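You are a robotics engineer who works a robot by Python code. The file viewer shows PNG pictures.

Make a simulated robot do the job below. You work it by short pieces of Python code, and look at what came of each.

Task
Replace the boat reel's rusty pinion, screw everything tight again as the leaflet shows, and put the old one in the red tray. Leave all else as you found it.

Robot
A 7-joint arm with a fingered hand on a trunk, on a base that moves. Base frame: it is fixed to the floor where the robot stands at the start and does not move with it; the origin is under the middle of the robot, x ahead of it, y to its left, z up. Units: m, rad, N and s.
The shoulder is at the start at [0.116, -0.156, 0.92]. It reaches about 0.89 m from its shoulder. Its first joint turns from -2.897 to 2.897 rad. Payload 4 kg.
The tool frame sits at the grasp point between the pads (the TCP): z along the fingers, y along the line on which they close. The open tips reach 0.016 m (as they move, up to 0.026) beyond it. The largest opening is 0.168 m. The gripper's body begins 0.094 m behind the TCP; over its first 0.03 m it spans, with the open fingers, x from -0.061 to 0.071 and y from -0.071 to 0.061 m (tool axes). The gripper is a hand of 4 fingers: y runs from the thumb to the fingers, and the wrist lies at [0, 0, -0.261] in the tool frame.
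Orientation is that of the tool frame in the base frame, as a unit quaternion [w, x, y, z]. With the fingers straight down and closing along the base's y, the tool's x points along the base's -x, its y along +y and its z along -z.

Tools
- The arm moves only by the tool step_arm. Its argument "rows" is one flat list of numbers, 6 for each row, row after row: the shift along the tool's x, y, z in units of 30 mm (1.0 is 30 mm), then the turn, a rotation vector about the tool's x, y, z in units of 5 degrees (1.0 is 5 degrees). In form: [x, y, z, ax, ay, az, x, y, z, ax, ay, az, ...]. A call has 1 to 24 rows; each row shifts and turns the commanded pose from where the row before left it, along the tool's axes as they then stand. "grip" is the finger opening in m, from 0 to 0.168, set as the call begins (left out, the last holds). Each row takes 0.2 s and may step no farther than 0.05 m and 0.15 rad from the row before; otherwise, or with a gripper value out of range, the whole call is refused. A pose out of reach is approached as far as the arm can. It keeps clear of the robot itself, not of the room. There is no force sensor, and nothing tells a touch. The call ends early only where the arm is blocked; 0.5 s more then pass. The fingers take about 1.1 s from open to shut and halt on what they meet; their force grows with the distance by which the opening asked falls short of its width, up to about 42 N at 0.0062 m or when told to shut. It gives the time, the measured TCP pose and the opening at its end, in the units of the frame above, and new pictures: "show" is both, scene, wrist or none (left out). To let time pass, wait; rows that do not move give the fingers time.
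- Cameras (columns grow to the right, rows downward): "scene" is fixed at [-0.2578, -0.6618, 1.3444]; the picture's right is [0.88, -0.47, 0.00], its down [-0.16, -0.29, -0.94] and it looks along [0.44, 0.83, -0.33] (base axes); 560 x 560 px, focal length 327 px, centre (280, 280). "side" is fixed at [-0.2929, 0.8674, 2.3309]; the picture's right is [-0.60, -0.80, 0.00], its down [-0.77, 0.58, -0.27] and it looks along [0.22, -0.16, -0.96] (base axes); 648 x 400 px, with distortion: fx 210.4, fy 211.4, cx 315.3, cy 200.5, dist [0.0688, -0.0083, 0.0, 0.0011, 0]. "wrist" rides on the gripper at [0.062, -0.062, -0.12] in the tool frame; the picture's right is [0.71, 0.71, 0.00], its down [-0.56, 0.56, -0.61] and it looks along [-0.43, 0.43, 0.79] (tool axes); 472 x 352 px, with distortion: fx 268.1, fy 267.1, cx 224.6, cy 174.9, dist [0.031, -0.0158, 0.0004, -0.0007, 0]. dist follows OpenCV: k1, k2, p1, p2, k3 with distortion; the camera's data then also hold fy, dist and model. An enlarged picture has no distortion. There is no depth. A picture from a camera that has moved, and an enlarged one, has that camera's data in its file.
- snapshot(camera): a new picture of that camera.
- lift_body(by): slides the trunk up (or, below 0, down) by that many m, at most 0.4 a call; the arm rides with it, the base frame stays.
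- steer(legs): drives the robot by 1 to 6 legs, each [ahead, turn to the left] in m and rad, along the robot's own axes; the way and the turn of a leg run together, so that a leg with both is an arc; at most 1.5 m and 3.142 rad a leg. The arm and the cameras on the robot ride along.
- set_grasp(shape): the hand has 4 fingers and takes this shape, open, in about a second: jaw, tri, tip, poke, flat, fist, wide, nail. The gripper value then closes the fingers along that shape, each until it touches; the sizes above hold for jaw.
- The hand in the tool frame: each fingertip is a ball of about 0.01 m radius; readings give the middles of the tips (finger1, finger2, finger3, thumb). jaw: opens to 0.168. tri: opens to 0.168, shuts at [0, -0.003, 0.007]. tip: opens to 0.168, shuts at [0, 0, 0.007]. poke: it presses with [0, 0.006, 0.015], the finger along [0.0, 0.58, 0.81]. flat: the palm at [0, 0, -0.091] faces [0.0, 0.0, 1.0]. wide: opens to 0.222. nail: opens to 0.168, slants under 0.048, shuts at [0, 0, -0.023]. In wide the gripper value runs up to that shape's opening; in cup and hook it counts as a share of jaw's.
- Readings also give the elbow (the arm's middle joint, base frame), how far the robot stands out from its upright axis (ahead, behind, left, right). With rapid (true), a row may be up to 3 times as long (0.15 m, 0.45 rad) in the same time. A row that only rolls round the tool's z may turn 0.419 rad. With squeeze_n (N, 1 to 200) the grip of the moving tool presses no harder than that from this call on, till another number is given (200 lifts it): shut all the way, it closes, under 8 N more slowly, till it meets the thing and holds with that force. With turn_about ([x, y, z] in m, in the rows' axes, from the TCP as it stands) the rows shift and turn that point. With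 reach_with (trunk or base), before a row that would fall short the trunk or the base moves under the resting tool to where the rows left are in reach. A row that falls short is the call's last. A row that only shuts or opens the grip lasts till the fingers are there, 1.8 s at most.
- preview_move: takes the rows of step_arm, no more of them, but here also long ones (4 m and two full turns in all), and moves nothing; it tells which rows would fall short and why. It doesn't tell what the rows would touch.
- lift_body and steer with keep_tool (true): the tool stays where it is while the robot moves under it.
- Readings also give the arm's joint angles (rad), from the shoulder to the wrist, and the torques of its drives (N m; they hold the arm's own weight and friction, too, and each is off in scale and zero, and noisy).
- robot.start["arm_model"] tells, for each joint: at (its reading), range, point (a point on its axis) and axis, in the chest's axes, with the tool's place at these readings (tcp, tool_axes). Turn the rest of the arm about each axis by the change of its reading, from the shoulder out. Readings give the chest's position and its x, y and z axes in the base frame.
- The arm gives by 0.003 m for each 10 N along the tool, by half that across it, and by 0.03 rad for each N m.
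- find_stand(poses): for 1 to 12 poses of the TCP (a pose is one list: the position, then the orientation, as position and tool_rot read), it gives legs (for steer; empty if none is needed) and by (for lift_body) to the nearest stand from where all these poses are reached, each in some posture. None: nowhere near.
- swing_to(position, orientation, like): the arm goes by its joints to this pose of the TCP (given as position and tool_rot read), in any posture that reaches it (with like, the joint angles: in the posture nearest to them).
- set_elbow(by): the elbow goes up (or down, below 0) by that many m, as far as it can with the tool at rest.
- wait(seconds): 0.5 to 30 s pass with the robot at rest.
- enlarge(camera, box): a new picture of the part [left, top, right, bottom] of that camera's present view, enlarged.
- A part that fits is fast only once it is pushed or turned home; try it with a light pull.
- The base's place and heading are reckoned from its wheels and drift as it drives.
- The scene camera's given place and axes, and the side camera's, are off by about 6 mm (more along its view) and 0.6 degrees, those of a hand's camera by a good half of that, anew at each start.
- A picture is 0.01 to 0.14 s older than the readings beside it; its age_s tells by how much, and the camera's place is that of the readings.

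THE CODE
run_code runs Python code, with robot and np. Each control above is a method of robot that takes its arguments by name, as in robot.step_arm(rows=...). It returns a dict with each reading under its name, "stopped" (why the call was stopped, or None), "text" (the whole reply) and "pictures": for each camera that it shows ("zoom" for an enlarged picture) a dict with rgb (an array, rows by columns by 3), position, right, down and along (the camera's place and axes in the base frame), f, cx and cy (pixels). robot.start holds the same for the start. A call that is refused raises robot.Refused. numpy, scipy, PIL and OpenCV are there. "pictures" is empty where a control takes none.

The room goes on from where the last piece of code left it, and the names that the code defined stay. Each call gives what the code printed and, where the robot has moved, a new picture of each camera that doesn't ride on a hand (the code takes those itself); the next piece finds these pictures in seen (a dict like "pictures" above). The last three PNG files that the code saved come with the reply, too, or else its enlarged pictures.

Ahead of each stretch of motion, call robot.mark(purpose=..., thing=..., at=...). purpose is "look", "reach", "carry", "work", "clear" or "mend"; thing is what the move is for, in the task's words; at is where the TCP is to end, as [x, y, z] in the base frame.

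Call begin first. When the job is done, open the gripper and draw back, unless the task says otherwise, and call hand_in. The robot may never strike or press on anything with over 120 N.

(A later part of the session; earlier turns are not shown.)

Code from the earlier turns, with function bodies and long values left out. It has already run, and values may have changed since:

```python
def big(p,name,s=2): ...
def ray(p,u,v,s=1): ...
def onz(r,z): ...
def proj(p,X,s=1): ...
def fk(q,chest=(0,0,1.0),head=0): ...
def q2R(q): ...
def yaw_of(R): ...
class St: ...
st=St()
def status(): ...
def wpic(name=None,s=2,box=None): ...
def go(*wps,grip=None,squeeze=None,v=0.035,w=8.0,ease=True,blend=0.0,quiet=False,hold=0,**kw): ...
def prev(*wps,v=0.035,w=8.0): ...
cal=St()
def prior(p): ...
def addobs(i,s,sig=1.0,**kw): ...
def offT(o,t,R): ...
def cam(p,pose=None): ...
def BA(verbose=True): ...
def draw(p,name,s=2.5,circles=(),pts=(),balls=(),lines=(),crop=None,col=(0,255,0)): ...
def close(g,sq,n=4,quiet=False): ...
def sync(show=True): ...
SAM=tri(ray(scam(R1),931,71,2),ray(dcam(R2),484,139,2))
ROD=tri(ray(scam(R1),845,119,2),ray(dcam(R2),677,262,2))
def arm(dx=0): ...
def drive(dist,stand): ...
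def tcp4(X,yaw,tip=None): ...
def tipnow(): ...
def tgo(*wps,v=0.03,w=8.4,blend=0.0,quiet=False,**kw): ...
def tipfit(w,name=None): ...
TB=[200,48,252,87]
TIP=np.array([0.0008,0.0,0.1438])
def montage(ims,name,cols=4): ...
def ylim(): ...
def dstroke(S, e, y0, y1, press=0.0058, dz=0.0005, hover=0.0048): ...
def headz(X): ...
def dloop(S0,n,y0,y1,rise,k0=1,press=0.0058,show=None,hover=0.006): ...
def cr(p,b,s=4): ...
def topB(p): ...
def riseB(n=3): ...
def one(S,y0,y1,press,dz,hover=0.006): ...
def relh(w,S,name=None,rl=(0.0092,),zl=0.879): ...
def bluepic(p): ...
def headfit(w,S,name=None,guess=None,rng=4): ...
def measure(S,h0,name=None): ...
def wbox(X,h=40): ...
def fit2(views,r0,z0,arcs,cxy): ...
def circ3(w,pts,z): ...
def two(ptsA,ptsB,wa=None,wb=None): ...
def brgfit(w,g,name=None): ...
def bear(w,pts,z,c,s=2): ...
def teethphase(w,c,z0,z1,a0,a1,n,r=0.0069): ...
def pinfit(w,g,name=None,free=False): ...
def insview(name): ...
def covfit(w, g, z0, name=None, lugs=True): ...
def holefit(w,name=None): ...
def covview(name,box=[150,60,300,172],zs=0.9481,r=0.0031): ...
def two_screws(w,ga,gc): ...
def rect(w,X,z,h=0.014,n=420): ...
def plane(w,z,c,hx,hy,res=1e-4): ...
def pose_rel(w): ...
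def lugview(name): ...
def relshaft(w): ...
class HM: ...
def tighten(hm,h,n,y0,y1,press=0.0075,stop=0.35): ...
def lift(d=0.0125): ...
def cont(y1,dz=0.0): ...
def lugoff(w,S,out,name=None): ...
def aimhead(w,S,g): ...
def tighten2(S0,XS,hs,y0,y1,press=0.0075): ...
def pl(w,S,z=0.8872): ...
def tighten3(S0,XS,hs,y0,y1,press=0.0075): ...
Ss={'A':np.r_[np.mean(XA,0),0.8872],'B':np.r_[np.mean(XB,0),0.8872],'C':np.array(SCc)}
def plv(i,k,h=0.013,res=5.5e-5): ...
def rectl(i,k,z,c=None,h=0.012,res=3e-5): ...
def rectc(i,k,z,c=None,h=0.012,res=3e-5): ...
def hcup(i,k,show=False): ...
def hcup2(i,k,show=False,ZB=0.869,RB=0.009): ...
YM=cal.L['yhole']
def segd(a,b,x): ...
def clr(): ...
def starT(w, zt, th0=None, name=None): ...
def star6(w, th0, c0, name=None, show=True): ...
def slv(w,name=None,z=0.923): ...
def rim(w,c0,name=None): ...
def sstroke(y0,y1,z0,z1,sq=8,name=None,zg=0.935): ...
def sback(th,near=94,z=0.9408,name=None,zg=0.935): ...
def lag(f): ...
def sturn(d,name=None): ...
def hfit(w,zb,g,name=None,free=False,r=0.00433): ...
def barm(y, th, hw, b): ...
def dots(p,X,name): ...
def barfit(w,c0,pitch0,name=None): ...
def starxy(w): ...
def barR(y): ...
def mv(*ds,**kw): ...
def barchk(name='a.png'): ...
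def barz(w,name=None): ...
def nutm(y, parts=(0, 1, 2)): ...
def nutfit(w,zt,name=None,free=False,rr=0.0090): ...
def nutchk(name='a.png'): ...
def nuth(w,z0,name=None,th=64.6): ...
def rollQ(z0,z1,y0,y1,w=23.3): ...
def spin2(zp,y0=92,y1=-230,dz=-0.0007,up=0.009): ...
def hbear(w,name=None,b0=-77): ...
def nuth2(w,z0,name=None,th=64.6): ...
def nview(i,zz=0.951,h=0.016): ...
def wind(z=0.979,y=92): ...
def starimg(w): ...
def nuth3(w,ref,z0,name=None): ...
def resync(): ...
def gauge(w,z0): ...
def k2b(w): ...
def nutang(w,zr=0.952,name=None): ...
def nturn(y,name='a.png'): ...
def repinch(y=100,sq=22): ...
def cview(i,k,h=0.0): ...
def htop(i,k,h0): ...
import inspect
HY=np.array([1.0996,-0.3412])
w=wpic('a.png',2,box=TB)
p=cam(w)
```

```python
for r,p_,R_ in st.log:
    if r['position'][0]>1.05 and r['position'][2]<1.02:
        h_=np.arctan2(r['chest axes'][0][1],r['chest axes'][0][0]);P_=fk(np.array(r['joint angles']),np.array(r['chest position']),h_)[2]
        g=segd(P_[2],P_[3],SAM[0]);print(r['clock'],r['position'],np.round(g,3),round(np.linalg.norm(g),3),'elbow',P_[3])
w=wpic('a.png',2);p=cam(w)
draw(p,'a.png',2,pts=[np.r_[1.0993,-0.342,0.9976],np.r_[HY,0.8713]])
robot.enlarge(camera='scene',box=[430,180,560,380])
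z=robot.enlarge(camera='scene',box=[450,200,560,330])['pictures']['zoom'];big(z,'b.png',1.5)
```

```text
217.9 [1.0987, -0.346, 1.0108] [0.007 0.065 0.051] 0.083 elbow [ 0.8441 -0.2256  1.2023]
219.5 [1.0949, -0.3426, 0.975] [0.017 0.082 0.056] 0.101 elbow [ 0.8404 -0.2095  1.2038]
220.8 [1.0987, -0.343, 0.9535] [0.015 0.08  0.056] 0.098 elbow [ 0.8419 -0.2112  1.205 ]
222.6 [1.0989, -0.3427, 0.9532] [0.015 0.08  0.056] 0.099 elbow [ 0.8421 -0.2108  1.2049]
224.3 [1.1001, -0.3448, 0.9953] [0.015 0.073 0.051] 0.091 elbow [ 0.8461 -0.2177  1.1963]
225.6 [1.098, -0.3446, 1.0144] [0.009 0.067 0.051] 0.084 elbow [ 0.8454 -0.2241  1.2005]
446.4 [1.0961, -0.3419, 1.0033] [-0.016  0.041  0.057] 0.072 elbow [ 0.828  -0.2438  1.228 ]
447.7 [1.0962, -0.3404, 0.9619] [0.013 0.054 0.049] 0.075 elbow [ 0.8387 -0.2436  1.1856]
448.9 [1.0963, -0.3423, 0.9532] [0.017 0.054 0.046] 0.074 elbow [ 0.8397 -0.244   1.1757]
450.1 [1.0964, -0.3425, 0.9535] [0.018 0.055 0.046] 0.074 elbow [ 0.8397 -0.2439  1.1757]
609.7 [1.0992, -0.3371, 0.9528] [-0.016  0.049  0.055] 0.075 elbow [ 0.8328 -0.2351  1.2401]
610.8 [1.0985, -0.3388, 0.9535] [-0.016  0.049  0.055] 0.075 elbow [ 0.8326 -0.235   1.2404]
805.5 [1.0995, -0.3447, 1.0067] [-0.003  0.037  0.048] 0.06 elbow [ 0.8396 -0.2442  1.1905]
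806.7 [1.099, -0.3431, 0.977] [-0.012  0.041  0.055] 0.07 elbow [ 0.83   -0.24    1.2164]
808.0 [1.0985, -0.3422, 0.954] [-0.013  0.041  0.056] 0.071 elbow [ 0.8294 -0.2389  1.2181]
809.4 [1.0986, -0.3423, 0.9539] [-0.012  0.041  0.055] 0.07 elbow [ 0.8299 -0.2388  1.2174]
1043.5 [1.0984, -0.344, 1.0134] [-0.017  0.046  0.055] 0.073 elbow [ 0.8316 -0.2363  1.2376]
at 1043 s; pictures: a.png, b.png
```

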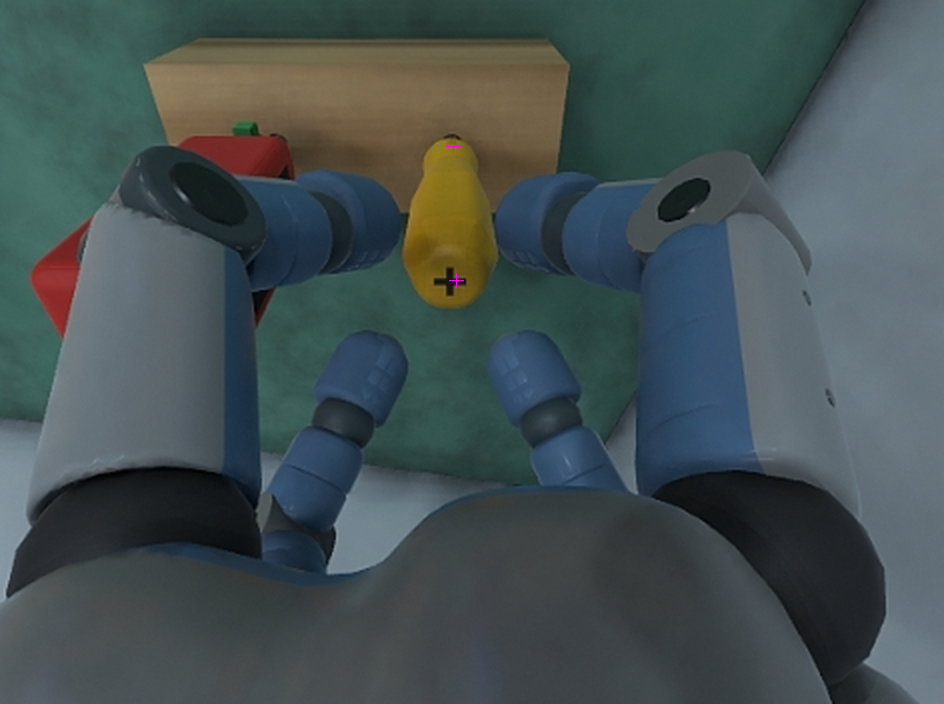

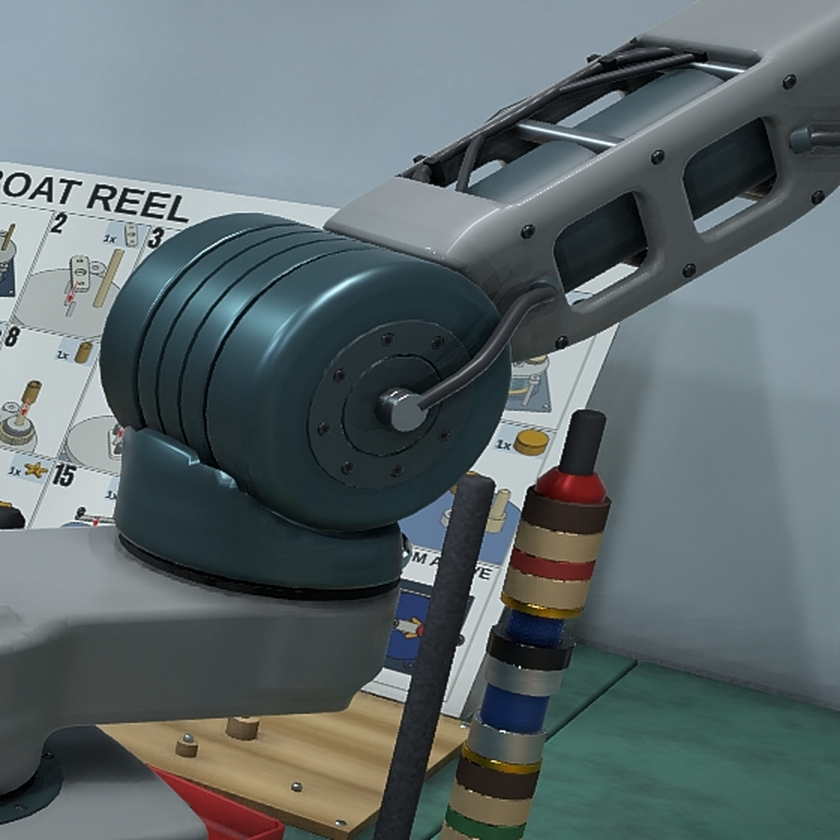

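```python
go((1.0985,-0.3415,0.985,-111),(1.0993,-0.3410,0.953,-111),v=0.025)
clr()
close(0.0,42,n=4)
w=wpic('a.png',2)
```

```text
t1044.8 p [ 1.0998 -0.3416  0.9538] err mm [ 0.5 -0.6  0.8] yaw -110.6 rerr deg [-0.19 -0.13  0.38] grip 0.0448 
   q [0.168, 0.003, 0.892, 0.892, 0.01, 1.354, -0.014] tau [0.3, 0.13, -18.73, -6.74, -0.09, -0.05, 0.04] chest [0.4041, -0.0847, 1.1036]
sample gap [-0.018  0.045  0.055] J2-rod 0.106
t1046.7 p [ 1.1002 -0.3417  0.9536] err mm [ 0.9 -0.7  0.6] yaw -110.8 rerr deg [-0.12 -0.22  0.22] grip 0.026 
   q [0.168, 0.003, 0.89, 0.897, 0.01, 1.351, -0.014] tau [0.4, 0.15, -18.82, -6.98, 0.1, 0.22, 0.03] chest [0.4043, -0.0847, 1.1036]
   tips [[0.0205, 0.0004, 0.0062], [0.0, 0.0188, 0.0055], [-0.0198, 0.0009, 0.0068], [0.0, -0.0212, 0.0049]]
at 1047 s; pictures: scene, side, a.png
```

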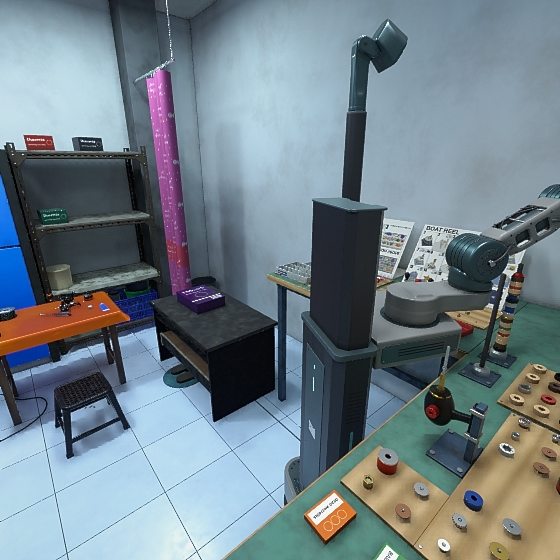

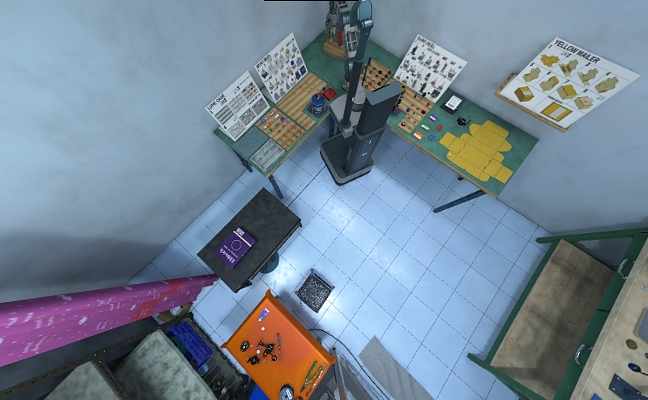

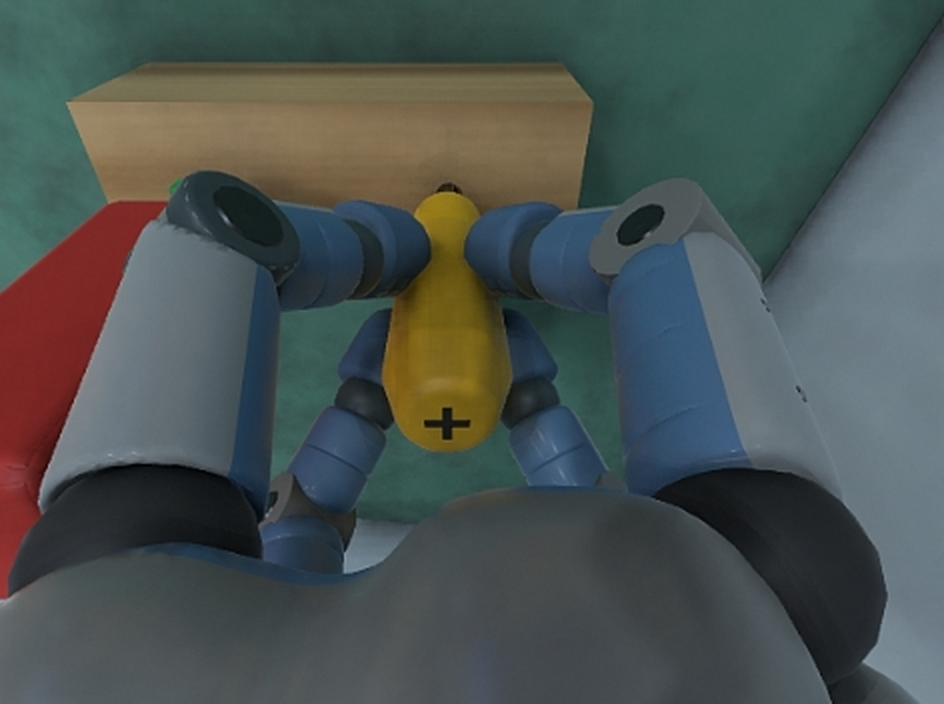

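```python
robot.mark(purpose='carry',thing='screwdriver',at=[1.070,-0.28,1.055])
go((1.0993,-0.3410,1.022,-111),(1.093,-0.328,1.040,-111),(1.070,-0.28,1.055,-111),v=0.028,blend=0.25)
clr()
w=wpic(box=TB);print(tipfit(w,'a.png'))
arm(-0.16)
```

```text
t1048.9 p [ 1.0693 -0.2815  1.056 ] err mm [-0.7 -1.5  1. ] yaw -110.8 rerr deg [-0.19 -0.13  0.22] grip 0.0266 
   q [-0.094, 0.251, 0.634, 0.972, 0.065, 1.532, -0.054] tau [-0.32, -0.7, -16.32, -7.03, 0.04, 0.13, 0.02] chest [0.4037, -0.086, 1.1004]
sample gap [-0.029  0.094  0.059] J2-rod 0.147
(array([ 0.0019, -0.004 ,  0.143 ]), np.float64(0.8193129465871217))
J2 [ 0.4707 -0.0833  1.1005] elbow [ 0.6437 -0.1468  1.2904] wrist [ 0.9118 -0.2504  1.3163] J2-rod 0.198 J2-sample 0.271
at 1049 s; pictures: scene, side, a.png
```

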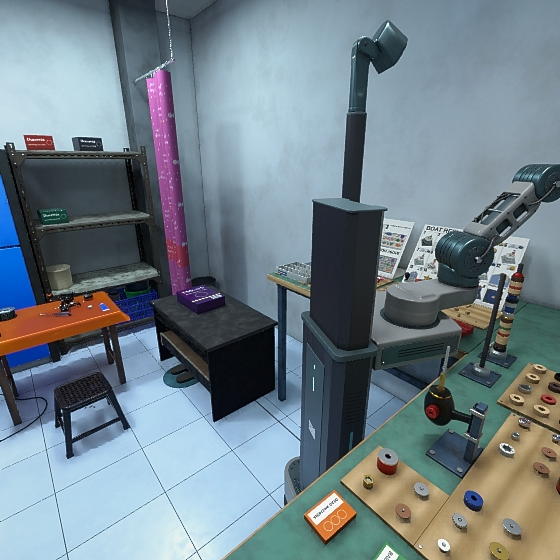

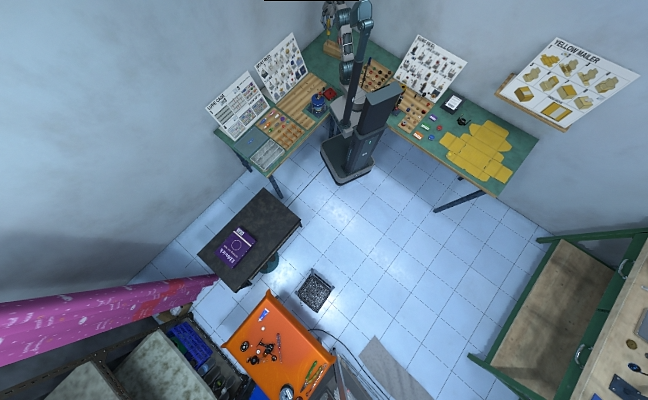

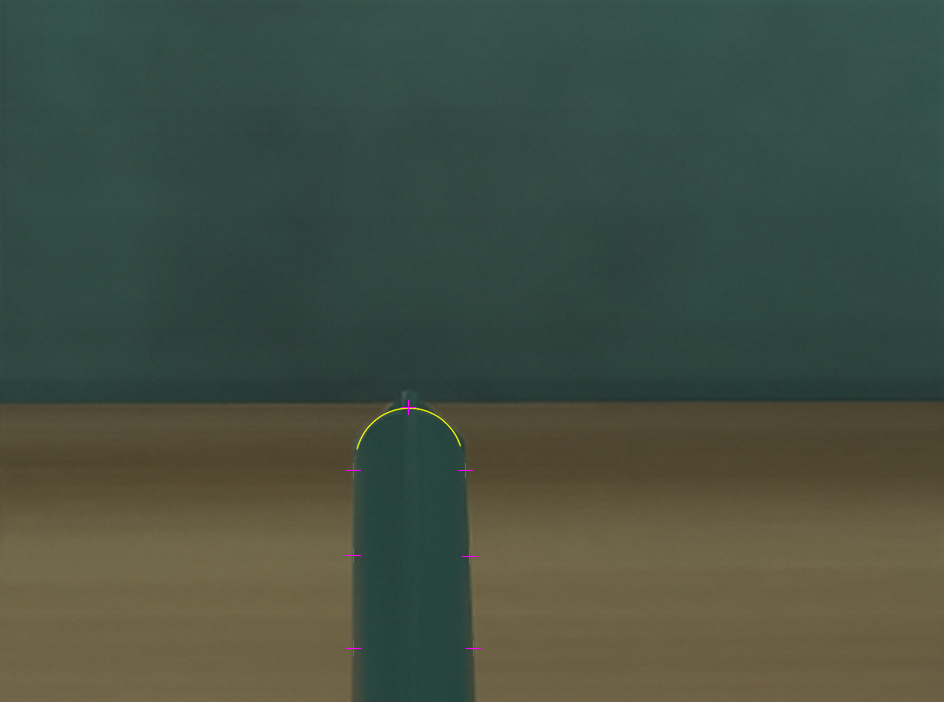

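```python
TIP0=TIP.copy();TIP=np.array([0.0019,-0.004,0.143])
robot.mark(purpose='carry',thing='screwdriver',at=[0.80,-0.01,1.08])
drive(-0.16,11);cal.off[11]=np.zeros(3)
print(cal.off)
print(st.yaw,yaw_of(q2R(st.r['tool_rot'])))
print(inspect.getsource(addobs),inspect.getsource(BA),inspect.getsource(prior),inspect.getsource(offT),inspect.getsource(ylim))
print(list(cal.L.keys()))
```

```text
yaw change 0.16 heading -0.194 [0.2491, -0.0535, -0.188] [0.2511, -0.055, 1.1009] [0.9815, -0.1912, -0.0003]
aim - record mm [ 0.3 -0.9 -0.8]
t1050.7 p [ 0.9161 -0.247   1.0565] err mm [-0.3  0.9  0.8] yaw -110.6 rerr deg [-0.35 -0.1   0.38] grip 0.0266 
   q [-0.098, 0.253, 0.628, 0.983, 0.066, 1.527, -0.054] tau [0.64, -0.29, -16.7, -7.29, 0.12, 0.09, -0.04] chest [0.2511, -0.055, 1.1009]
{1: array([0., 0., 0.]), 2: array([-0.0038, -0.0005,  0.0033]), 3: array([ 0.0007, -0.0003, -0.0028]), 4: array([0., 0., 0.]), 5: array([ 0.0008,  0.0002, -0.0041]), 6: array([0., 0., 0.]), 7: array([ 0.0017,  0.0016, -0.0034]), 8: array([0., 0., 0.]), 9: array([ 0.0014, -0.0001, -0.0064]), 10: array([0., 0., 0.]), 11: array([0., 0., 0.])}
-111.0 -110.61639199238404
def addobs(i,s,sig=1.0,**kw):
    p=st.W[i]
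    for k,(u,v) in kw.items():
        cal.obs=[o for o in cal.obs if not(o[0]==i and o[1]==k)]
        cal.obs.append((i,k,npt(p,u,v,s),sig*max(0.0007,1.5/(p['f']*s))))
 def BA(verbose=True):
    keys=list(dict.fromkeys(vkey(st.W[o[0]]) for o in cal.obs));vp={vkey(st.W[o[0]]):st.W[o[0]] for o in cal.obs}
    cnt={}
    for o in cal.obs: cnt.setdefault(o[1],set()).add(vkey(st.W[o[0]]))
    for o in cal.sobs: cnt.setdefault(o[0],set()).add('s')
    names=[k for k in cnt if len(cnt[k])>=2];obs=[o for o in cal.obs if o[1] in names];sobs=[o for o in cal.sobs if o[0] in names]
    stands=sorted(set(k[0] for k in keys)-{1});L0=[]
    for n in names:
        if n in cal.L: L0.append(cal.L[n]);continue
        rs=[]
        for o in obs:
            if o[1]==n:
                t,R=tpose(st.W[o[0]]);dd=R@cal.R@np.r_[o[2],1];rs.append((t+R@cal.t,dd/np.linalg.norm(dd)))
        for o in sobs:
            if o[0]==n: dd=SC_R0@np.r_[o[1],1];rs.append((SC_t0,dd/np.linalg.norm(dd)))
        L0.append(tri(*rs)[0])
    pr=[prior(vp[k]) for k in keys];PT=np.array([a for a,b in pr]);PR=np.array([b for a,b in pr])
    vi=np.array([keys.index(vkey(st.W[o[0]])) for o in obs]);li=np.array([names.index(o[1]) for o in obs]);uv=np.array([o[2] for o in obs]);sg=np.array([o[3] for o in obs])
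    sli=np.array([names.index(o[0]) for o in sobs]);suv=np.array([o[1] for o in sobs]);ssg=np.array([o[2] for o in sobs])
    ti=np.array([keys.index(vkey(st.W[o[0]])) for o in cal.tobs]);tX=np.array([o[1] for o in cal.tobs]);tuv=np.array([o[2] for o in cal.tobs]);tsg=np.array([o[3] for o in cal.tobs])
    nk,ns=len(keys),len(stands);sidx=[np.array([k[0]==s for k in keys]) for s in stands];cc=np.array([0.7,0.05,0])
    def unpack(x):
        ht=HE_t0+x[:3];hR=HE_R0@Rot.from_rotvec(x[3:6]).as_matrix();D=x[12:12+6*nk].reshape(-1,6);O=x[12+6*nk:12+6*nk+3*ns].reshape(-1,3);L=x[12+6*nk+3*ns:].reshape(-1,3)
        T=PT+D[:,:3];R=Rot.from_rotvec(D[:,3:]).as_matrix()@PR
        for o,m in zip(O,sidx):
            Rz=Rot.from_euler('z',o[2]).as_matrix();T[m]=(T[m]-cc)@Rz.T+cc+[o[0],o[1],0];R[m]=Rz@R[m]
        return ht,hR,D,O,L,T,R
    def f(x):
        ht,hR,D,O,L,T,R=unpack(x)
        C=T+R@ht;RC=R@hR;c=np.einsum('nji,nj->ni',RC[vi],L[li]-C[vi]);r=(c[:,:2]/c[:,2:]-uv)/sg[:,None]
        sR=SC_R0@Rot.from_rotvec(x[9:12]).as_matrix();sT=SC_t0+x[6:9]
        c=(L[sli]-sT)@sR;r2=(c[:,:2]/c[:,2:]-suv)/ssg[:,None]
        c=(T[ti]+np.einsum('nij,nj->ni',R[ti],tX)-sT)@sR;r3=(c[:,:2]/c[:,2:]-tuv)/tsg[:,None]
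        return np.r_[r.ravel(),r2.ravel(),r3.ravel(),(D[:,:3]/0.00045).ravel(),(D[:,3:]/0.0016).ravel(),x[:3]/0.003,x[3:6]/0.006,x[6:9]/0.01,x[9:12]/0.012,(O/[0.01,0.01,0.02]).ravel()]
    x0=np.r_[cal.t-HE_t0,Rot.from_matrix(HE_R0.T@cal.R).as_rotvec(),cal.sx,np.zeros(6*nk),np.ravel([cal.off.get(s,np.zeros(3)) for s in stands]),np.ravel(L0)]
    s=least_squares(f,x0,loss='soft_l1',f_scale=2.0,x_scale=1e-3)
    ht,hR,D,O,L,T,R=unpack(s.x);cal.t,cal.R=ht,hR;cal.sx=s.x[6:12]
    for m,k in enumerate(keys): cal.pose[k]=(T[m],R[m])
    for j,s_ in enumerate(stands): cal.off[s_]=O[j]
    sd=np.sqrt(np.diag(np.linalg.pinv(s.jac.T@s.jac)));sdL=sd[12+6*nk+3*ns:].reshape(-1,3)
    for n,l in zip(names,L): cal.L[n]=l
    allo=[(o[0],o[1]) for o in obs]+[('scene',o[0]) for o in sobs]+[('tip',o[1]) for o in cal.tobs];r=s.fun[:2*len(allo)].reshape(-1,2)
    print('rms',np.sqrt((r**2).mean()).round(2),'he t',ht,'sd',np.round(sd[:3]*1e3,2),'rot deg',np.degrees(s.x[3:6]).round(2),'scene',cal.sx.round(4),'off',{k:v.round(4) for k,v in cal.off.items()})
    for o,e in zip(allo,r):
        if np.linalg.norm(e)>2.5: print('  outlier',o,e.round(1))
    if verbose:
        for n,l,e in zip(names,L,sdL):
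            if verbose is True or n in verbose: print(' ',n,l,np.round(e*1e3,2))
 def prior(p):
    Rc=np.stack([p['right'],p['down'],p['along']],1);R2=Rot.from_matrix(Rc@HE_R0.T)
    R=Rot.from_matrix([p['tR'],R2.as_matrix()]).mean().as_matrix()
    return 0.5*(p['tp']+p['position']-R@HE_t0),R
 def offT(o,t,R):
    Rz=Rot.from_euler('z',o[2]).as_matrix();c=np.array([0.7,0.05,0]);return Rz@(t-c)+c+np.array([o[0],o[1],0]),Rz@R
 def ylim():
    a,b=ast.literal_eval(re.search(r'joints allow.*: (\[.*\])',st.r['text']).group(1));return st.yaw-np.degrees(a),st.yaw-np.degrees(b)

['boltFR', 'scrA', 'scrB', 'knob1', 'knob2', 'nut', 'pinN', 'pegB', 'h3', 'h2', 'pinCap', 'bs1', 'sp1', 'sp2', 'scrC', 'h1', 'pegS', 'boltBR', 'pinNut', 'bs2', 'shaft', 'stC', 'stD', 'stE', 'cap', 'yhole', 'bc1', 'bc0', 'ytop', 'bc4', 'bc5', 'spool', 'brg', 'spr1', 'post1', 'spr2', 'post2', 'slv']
at 1051 s; pictures: scene, side
```

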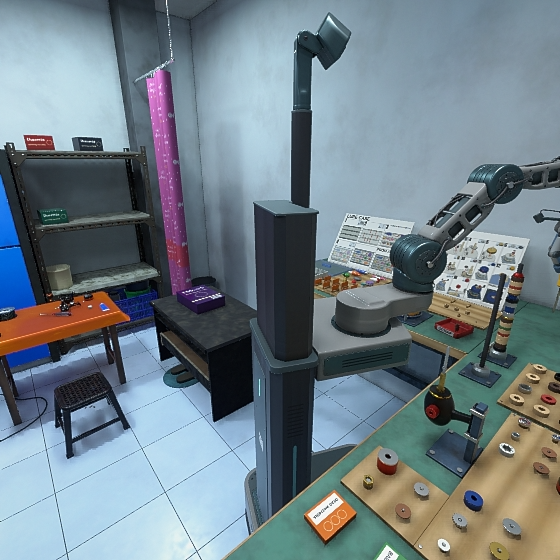

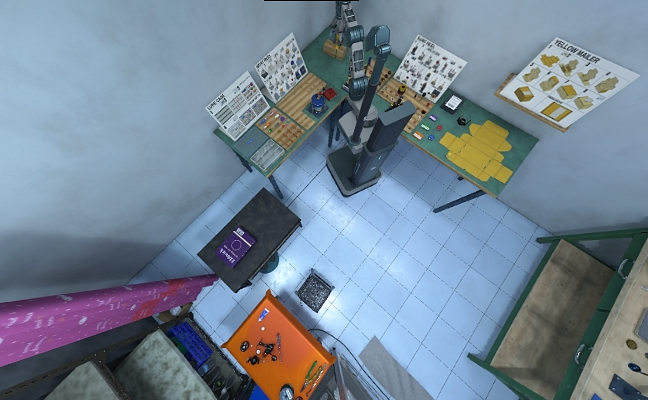

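```python
robot.mark(purpose='carry',thing='screwdriver',at=[0.79,0.03,1.08])
prev((0.86,-0.12,1.085,-35),(0.79,0.03,1.08,50))
go((0.86,-0.12,1.085,-35),(0.79,0.03,1.08,50),w=8.4,blend=1.0)
print(ylim())
w=wpic('a.png',2);p=cam(w)
draw(p,'a.png',2,pts=[Ss[k] for k in 'ABC'])
w=wpic(box=TB);print(tipfit(w,'b.png'))
```

```text
every row is in reach
fingertips at the last pose, as now bent (base frame): [[0.776, 0.014, 1.073], [0.774, 0.041, 1.073], [0.801, 0.045, 1.073], [0.804, 0.016, 1.074]]
t1055.3 p [0.7888 0.0283 1.0808] err mm [-1.2 -1.7  0.8] yaw 50.6 rerr deg [-0.26  0.01  0.57] grip 0.0266 
   q [-0.152, -0.363, 0.019, 1.752, 0.019, 1.37, -2.149] tau [0.46, 0.44, -9.27, -7.22, -0.07, -0.07, 0.09] chest [0.2511, -0.055, 1.1009]
(np.float64(-269.99692858056477), np.float64(100.01921551492086))
(array([ 0.0018, -0.004 ,  0.143 ]), np.float64(0.6566721526303206))
at 1055 s; pictures: scene, side, a.png, b.png
```

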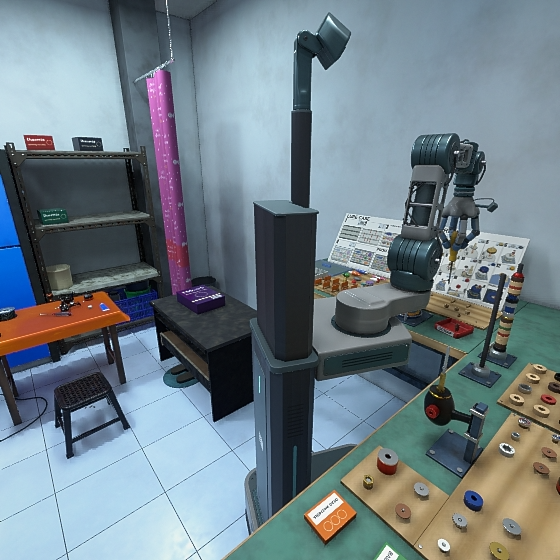

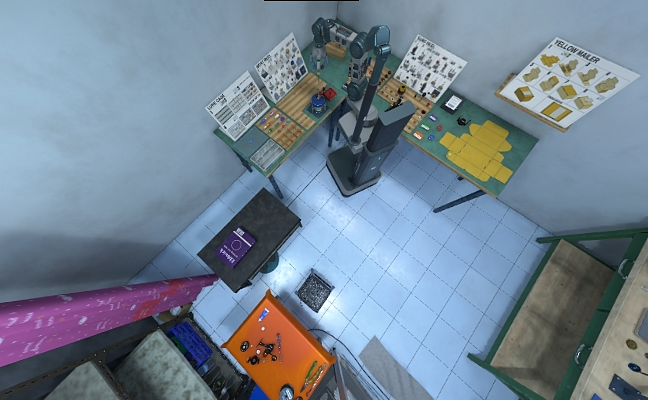

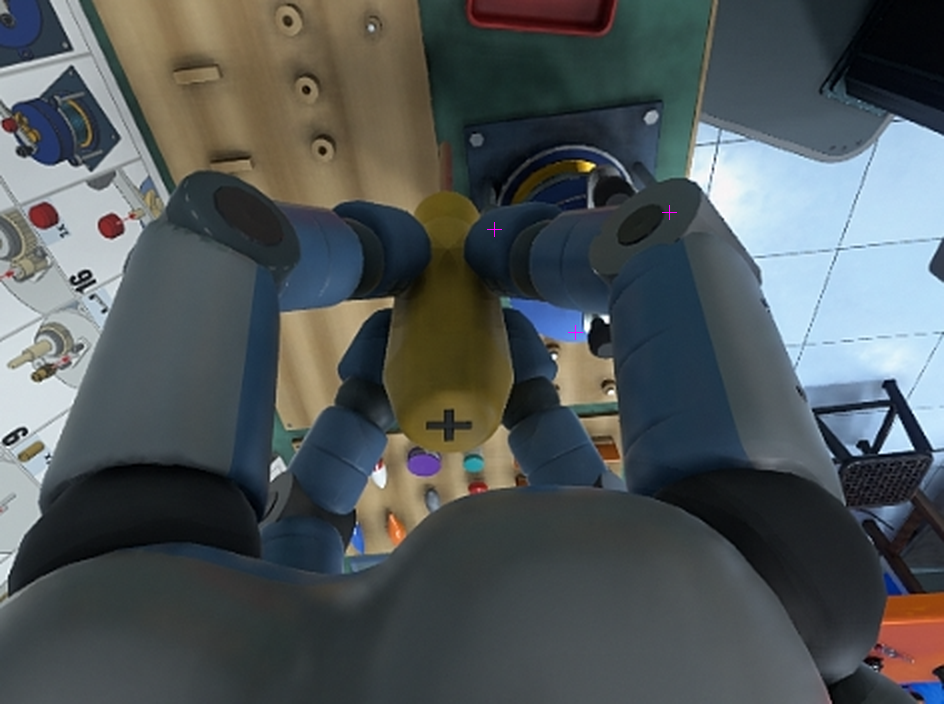

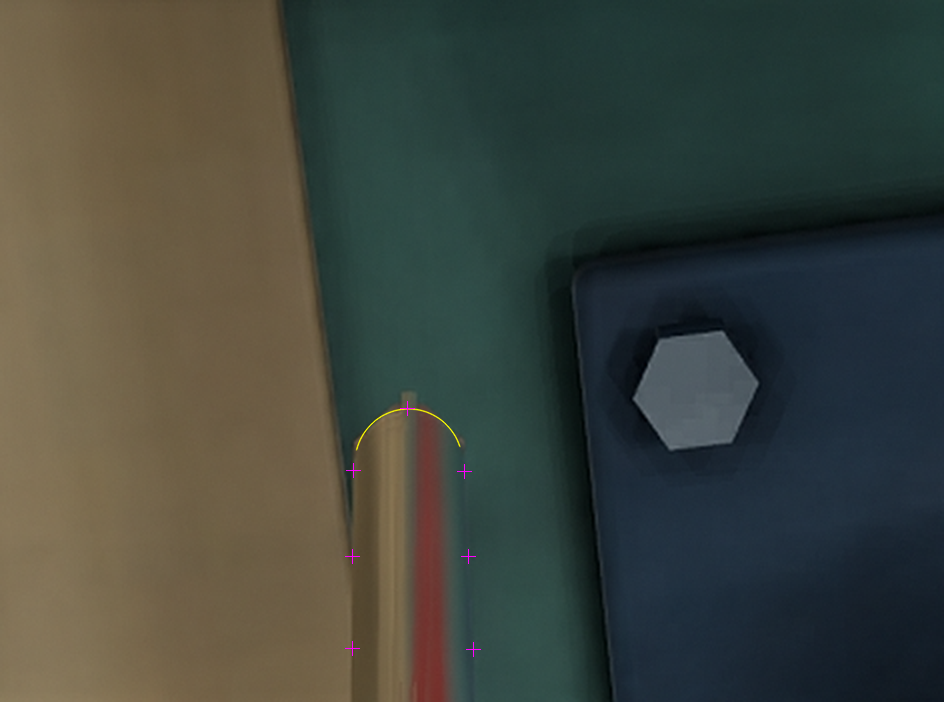

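```python
iTB=w['id']
print(cal.L['boltFR'],cal.L['boltBR'])
w3=wpic('a.png',2,box=(295,35,355,80));p3=cam(w3)
for n in ['boltFR','boltBR']:
    print(n,proj(cam(w),cal.L[n]),proj(p3,cal.L[n]))
print(onz(ray(cam(w),696,390,2),cal.L['boltBR'][2]))
```

```text
[0.646  0.031  0.8113] [0.7651 0.0562 0.8111]
boltFR [1129.113    99.7459] [238.7961 185.3392]
boltBR [346.5856 187.8623] [-436.531   261.3844]
[0.7647 0.0572 0.8111]
at 1055 s; pictures: a.png
```

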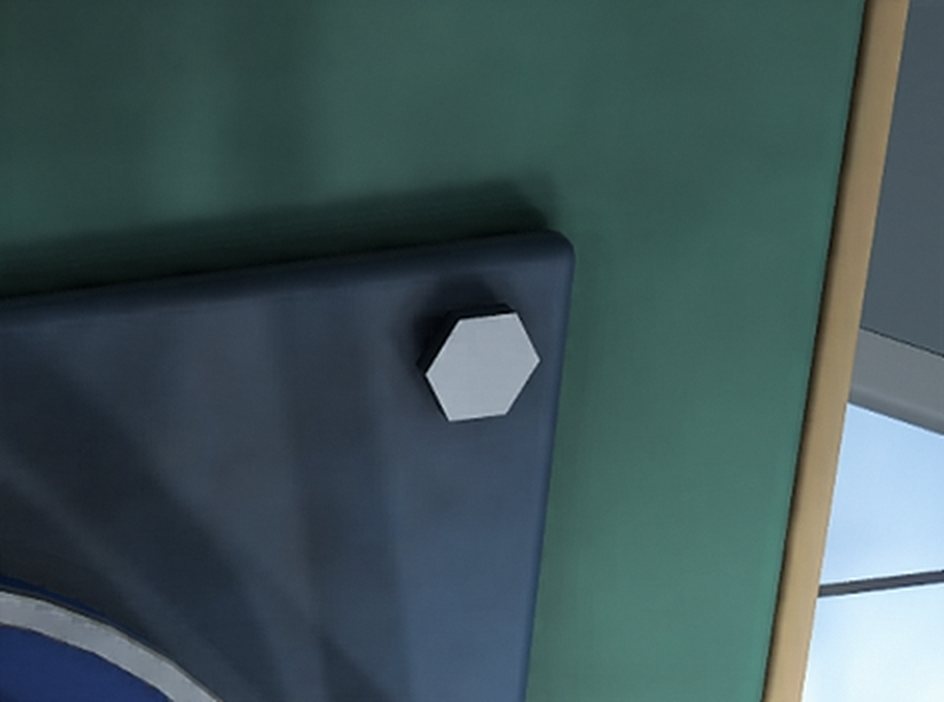

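```python
a=onz(ray(p3,482,366,2),cal.L['boltFR'][2]);b=onz(ray(cam(w),696,390,2),cal.L['boltBR'][2]);print(a-cal.L['boltFR'],b-cal.L['boltBR'])
d=-0.5*((a-cal.L['boltFR'])+(b-cal.L['boltBR']));cal.off[11]=np.array([d[0],d[1],0.0]);print(cal.off[11])
TIP=np.array([0.0018,-0.004,0.143])
S=Ss['C'].copy()
robot.mark(purpose='reach',thing='cover screw',at=list(tcp4(S,86)[:3]))
tgo((0.762,0.082,0.915,78),(S[0],S[1],0.903,84),(S[0],S[1],S[2]+0.006,86),v=0.02,blend=0.3)
sync();print(ylim())
w=wpic(box=TB);x,s,e=aimhead(w,S,S[:2]);print(x,s,e*1e3)
draw(cam(w),'a.png',2,pts=[np.r_[x,S[2]]])
montage([cview(w['id'],'C')],'b.png',1)
```

```text
[-0.0002 -0.0005  0.    ] [-0.0003  0.001   0.    ]
[ 0.0003 -0.0003  0.    ]
t1056.9 p [0.748  0.0891 1.0343] err mm [-0.6 -2.6 -1.9] yaw 86.4 rerr deg [-0.15  0.33  0.44] grip 0.0266 
   q [-0.197, -0.517, -0.009, 1.944, 0.009, 1.211, -2.567] tau [0.98, 0.35, -9.4, -7.19, -0.06, -0.02, 0.05] chest [0.2512, -0.055, 1.1012]
aim - record mm [-1.9 -0.8 -1.8]
(np.float64(-253.9931556306305), np.float64(116.02298846485513))
[0.7533 0.0905] 1.7791179007634936 [ 1.8861  4.8248 -4.7124]
at 1057 s; pictures: scene, side, a.png, b.png
```

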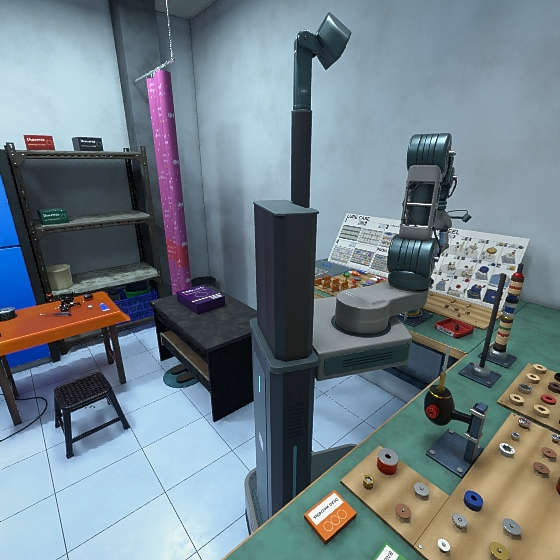

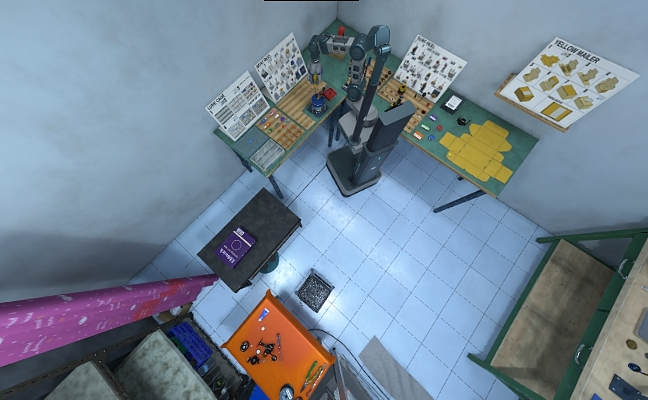

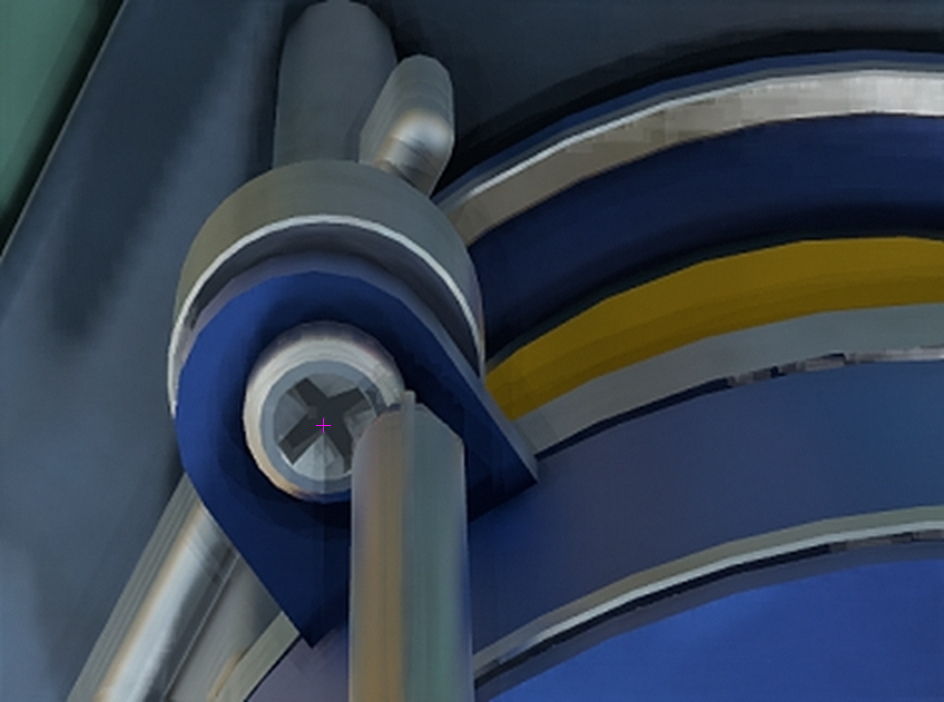

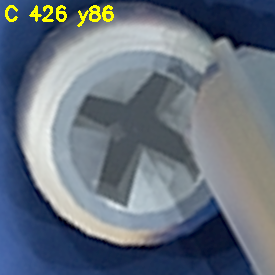

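```python
S=np.r_[x,S[2]];XC2=[x]
t=tipnow();tgo((t[0]+e[0]*1.05,t[1]+e[1]*1.05,t[2],86),v=0.004)
sync()
w=wpic(box=TB);x,s,e=aimhead(w,S,S[:2]);print(x,s,e*1e3)
draw(cam(w),'a.png',2,pts=[np.r_[x,S[2]]])
wf0=wpic('b.png',2,box=(175,150,275,250))
```

```text
t1057.7 p [0.7493 0.0942 1.035 ] err mm [ 0.6 -1.7  0.7] yaw 86.3 rerr deg [-0.15  0.33  0.27] grip 0.0266 
   q [-0.208, -0.515, 0.003, 1.929, 0.007, 1.213, -2.555] tau [0.72, -0.05, -9.6, -6.85, -0.02, -0.12, 0.07] chest [0.251, -0.0549, 1.1012]
aim - record mm [-0.1 -0.   0. ]
[0.7513 0.0901] 1.7051681191071424 [-0.5529 -1.4445 -4.9991]
at 1058 s; pictures: scene, side, a.png, b.png
```

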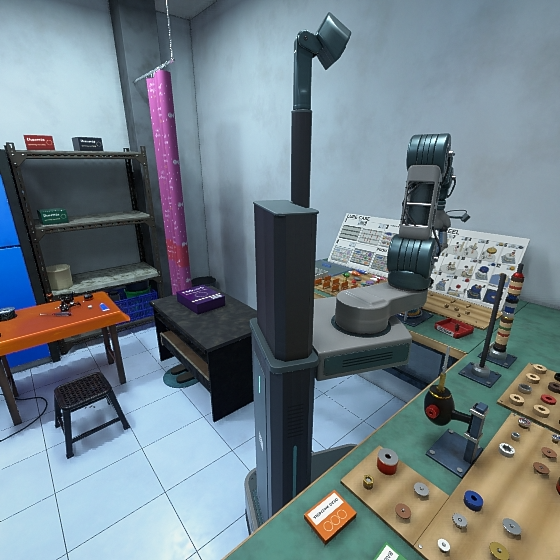

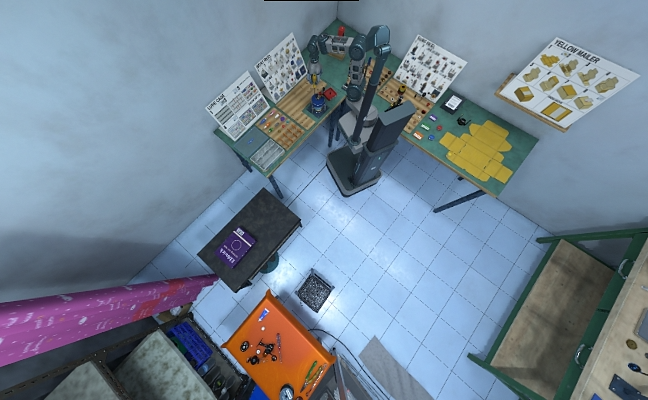

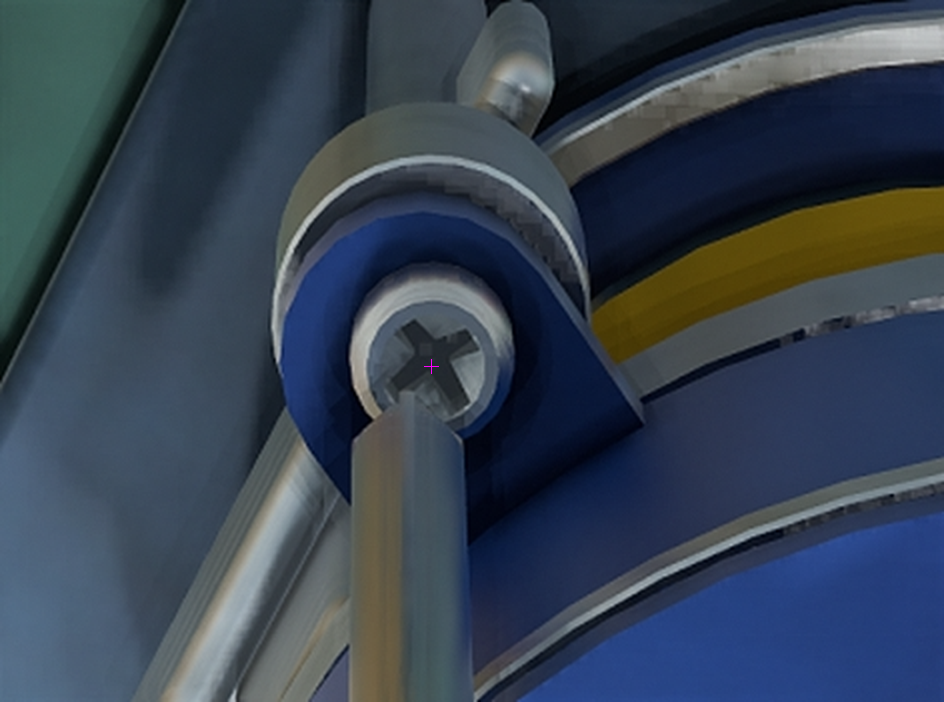

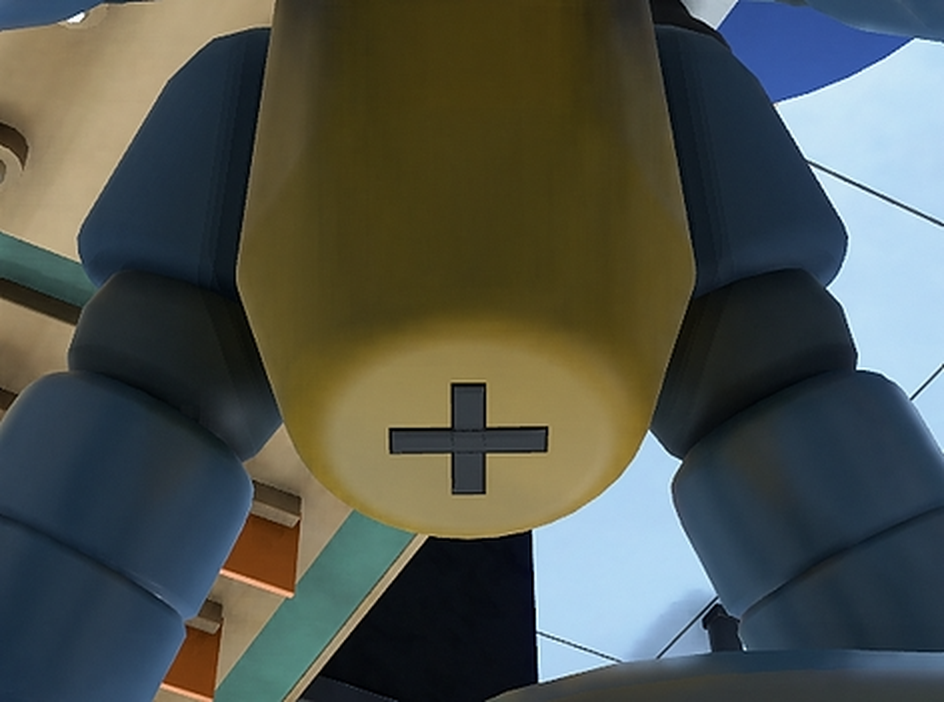

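```python
XC2.append(x);S=np.r_[np.mean(XC2+[Ss['C'][:2]],0),Ss['C'][2]];print(S)
robot.mark(purpose='work',thing='cover screw',at=list(tcp4(S,86,TIP*[0,0,1])[:3]))
wp=dstroke(S,e*1.0,86,51,press=0.0145,dz=0,hover=None)
status()
big(wp,'a.png',2)
wf=wpic('b.png',2,box=(175,150,275,250))
print(tipfit(wp))
```

```text
[0.7525 0.09   0.8872]
  stroke 86..51 err [-1.2 -0.4 14. ] tau [1.45, 2.74] 0.02
t1059.7 p [0.751  0.0899 1.0297] err mm [-1.2 -0.4 14. ] yaw 51.4 rerr deg [ 0.3  -0.62  0.44] grip 0.0276 
   q [-0.264, -0.408, -0.014, 1.972, -0.003, 1.173, -1.986] tau [0.98, 0.91, 1.45, 2.74, 0.46, -0.27, 0.02] chest [0.249, -0.055, 1.1017]
(array([ 0.003 , -0.0026,  0.143 ]), np.float64(0.9797118498670849))
at 1060 s; pictures: scene, side, a.png, b.png
```

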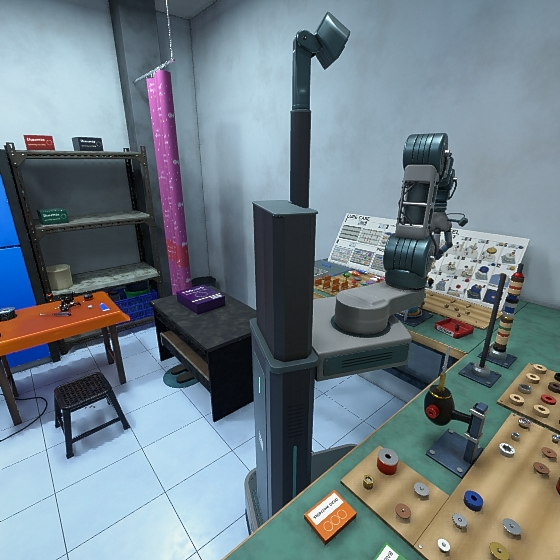

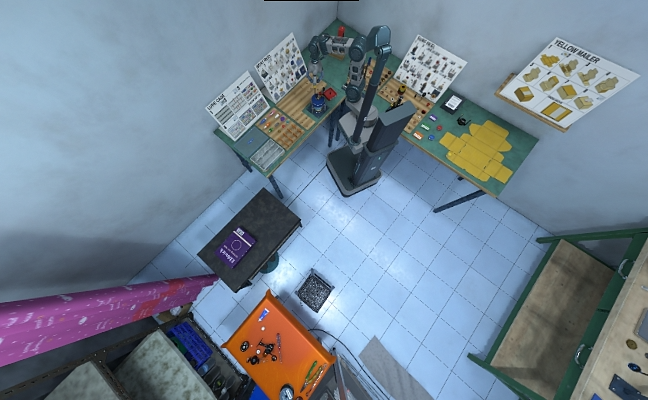

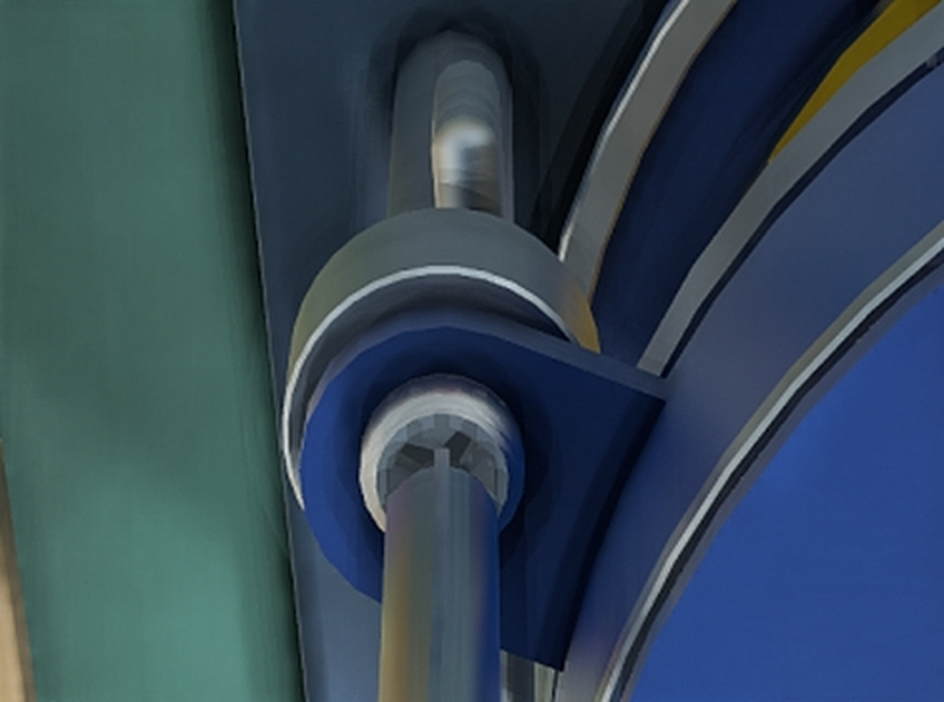

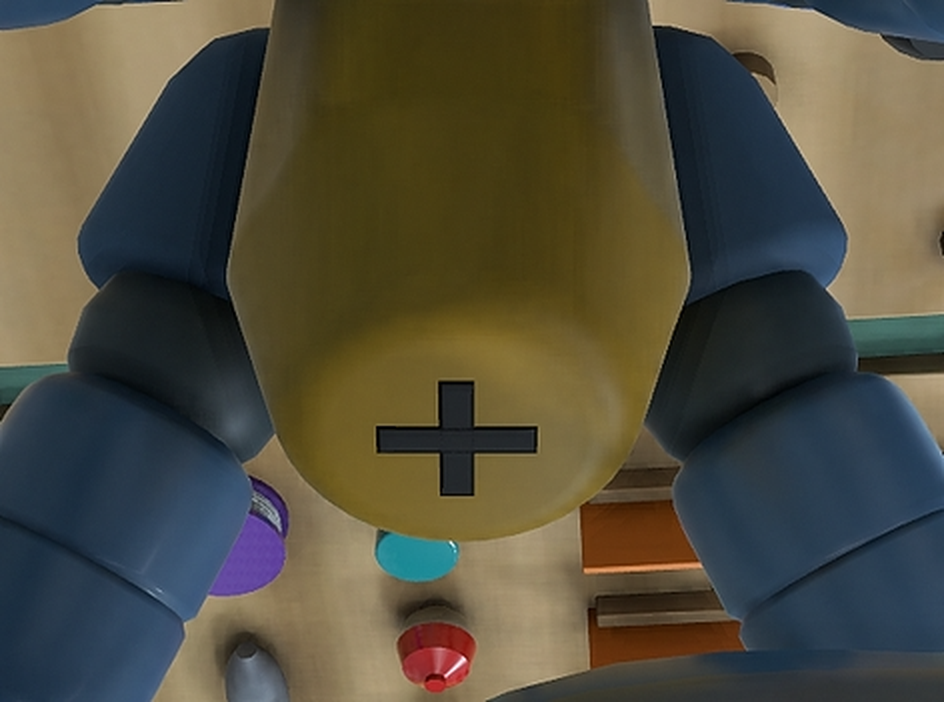

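```python
w1=cont(12)
status();big(w1,'a.png',2)
wf=wpic('b.png',2,box=(175,150,275,250))
```

```text
yaw 12 err [ 0.6  0.4 13.3] tau7 0.01 yawerr 0.75
t1060.6 p [0.7528 0.0907 1.029 ] err mm [ 0.6  0.4 13.3] yaw 12.7 rerr deg [ 0.55 -0.86  0.74] grip 0.0276 
   q [-0.351, -0.278, -0.033, 1.993, -0.005, 1.168, -1.351] tau [0.99, 0.76, 1.1, 2.04, 0.49, 0.07, 0.01] chest [0.2492, -0.055, 1.1017]
at 1061 s; pictures: scene, side, a.png, b.png
```

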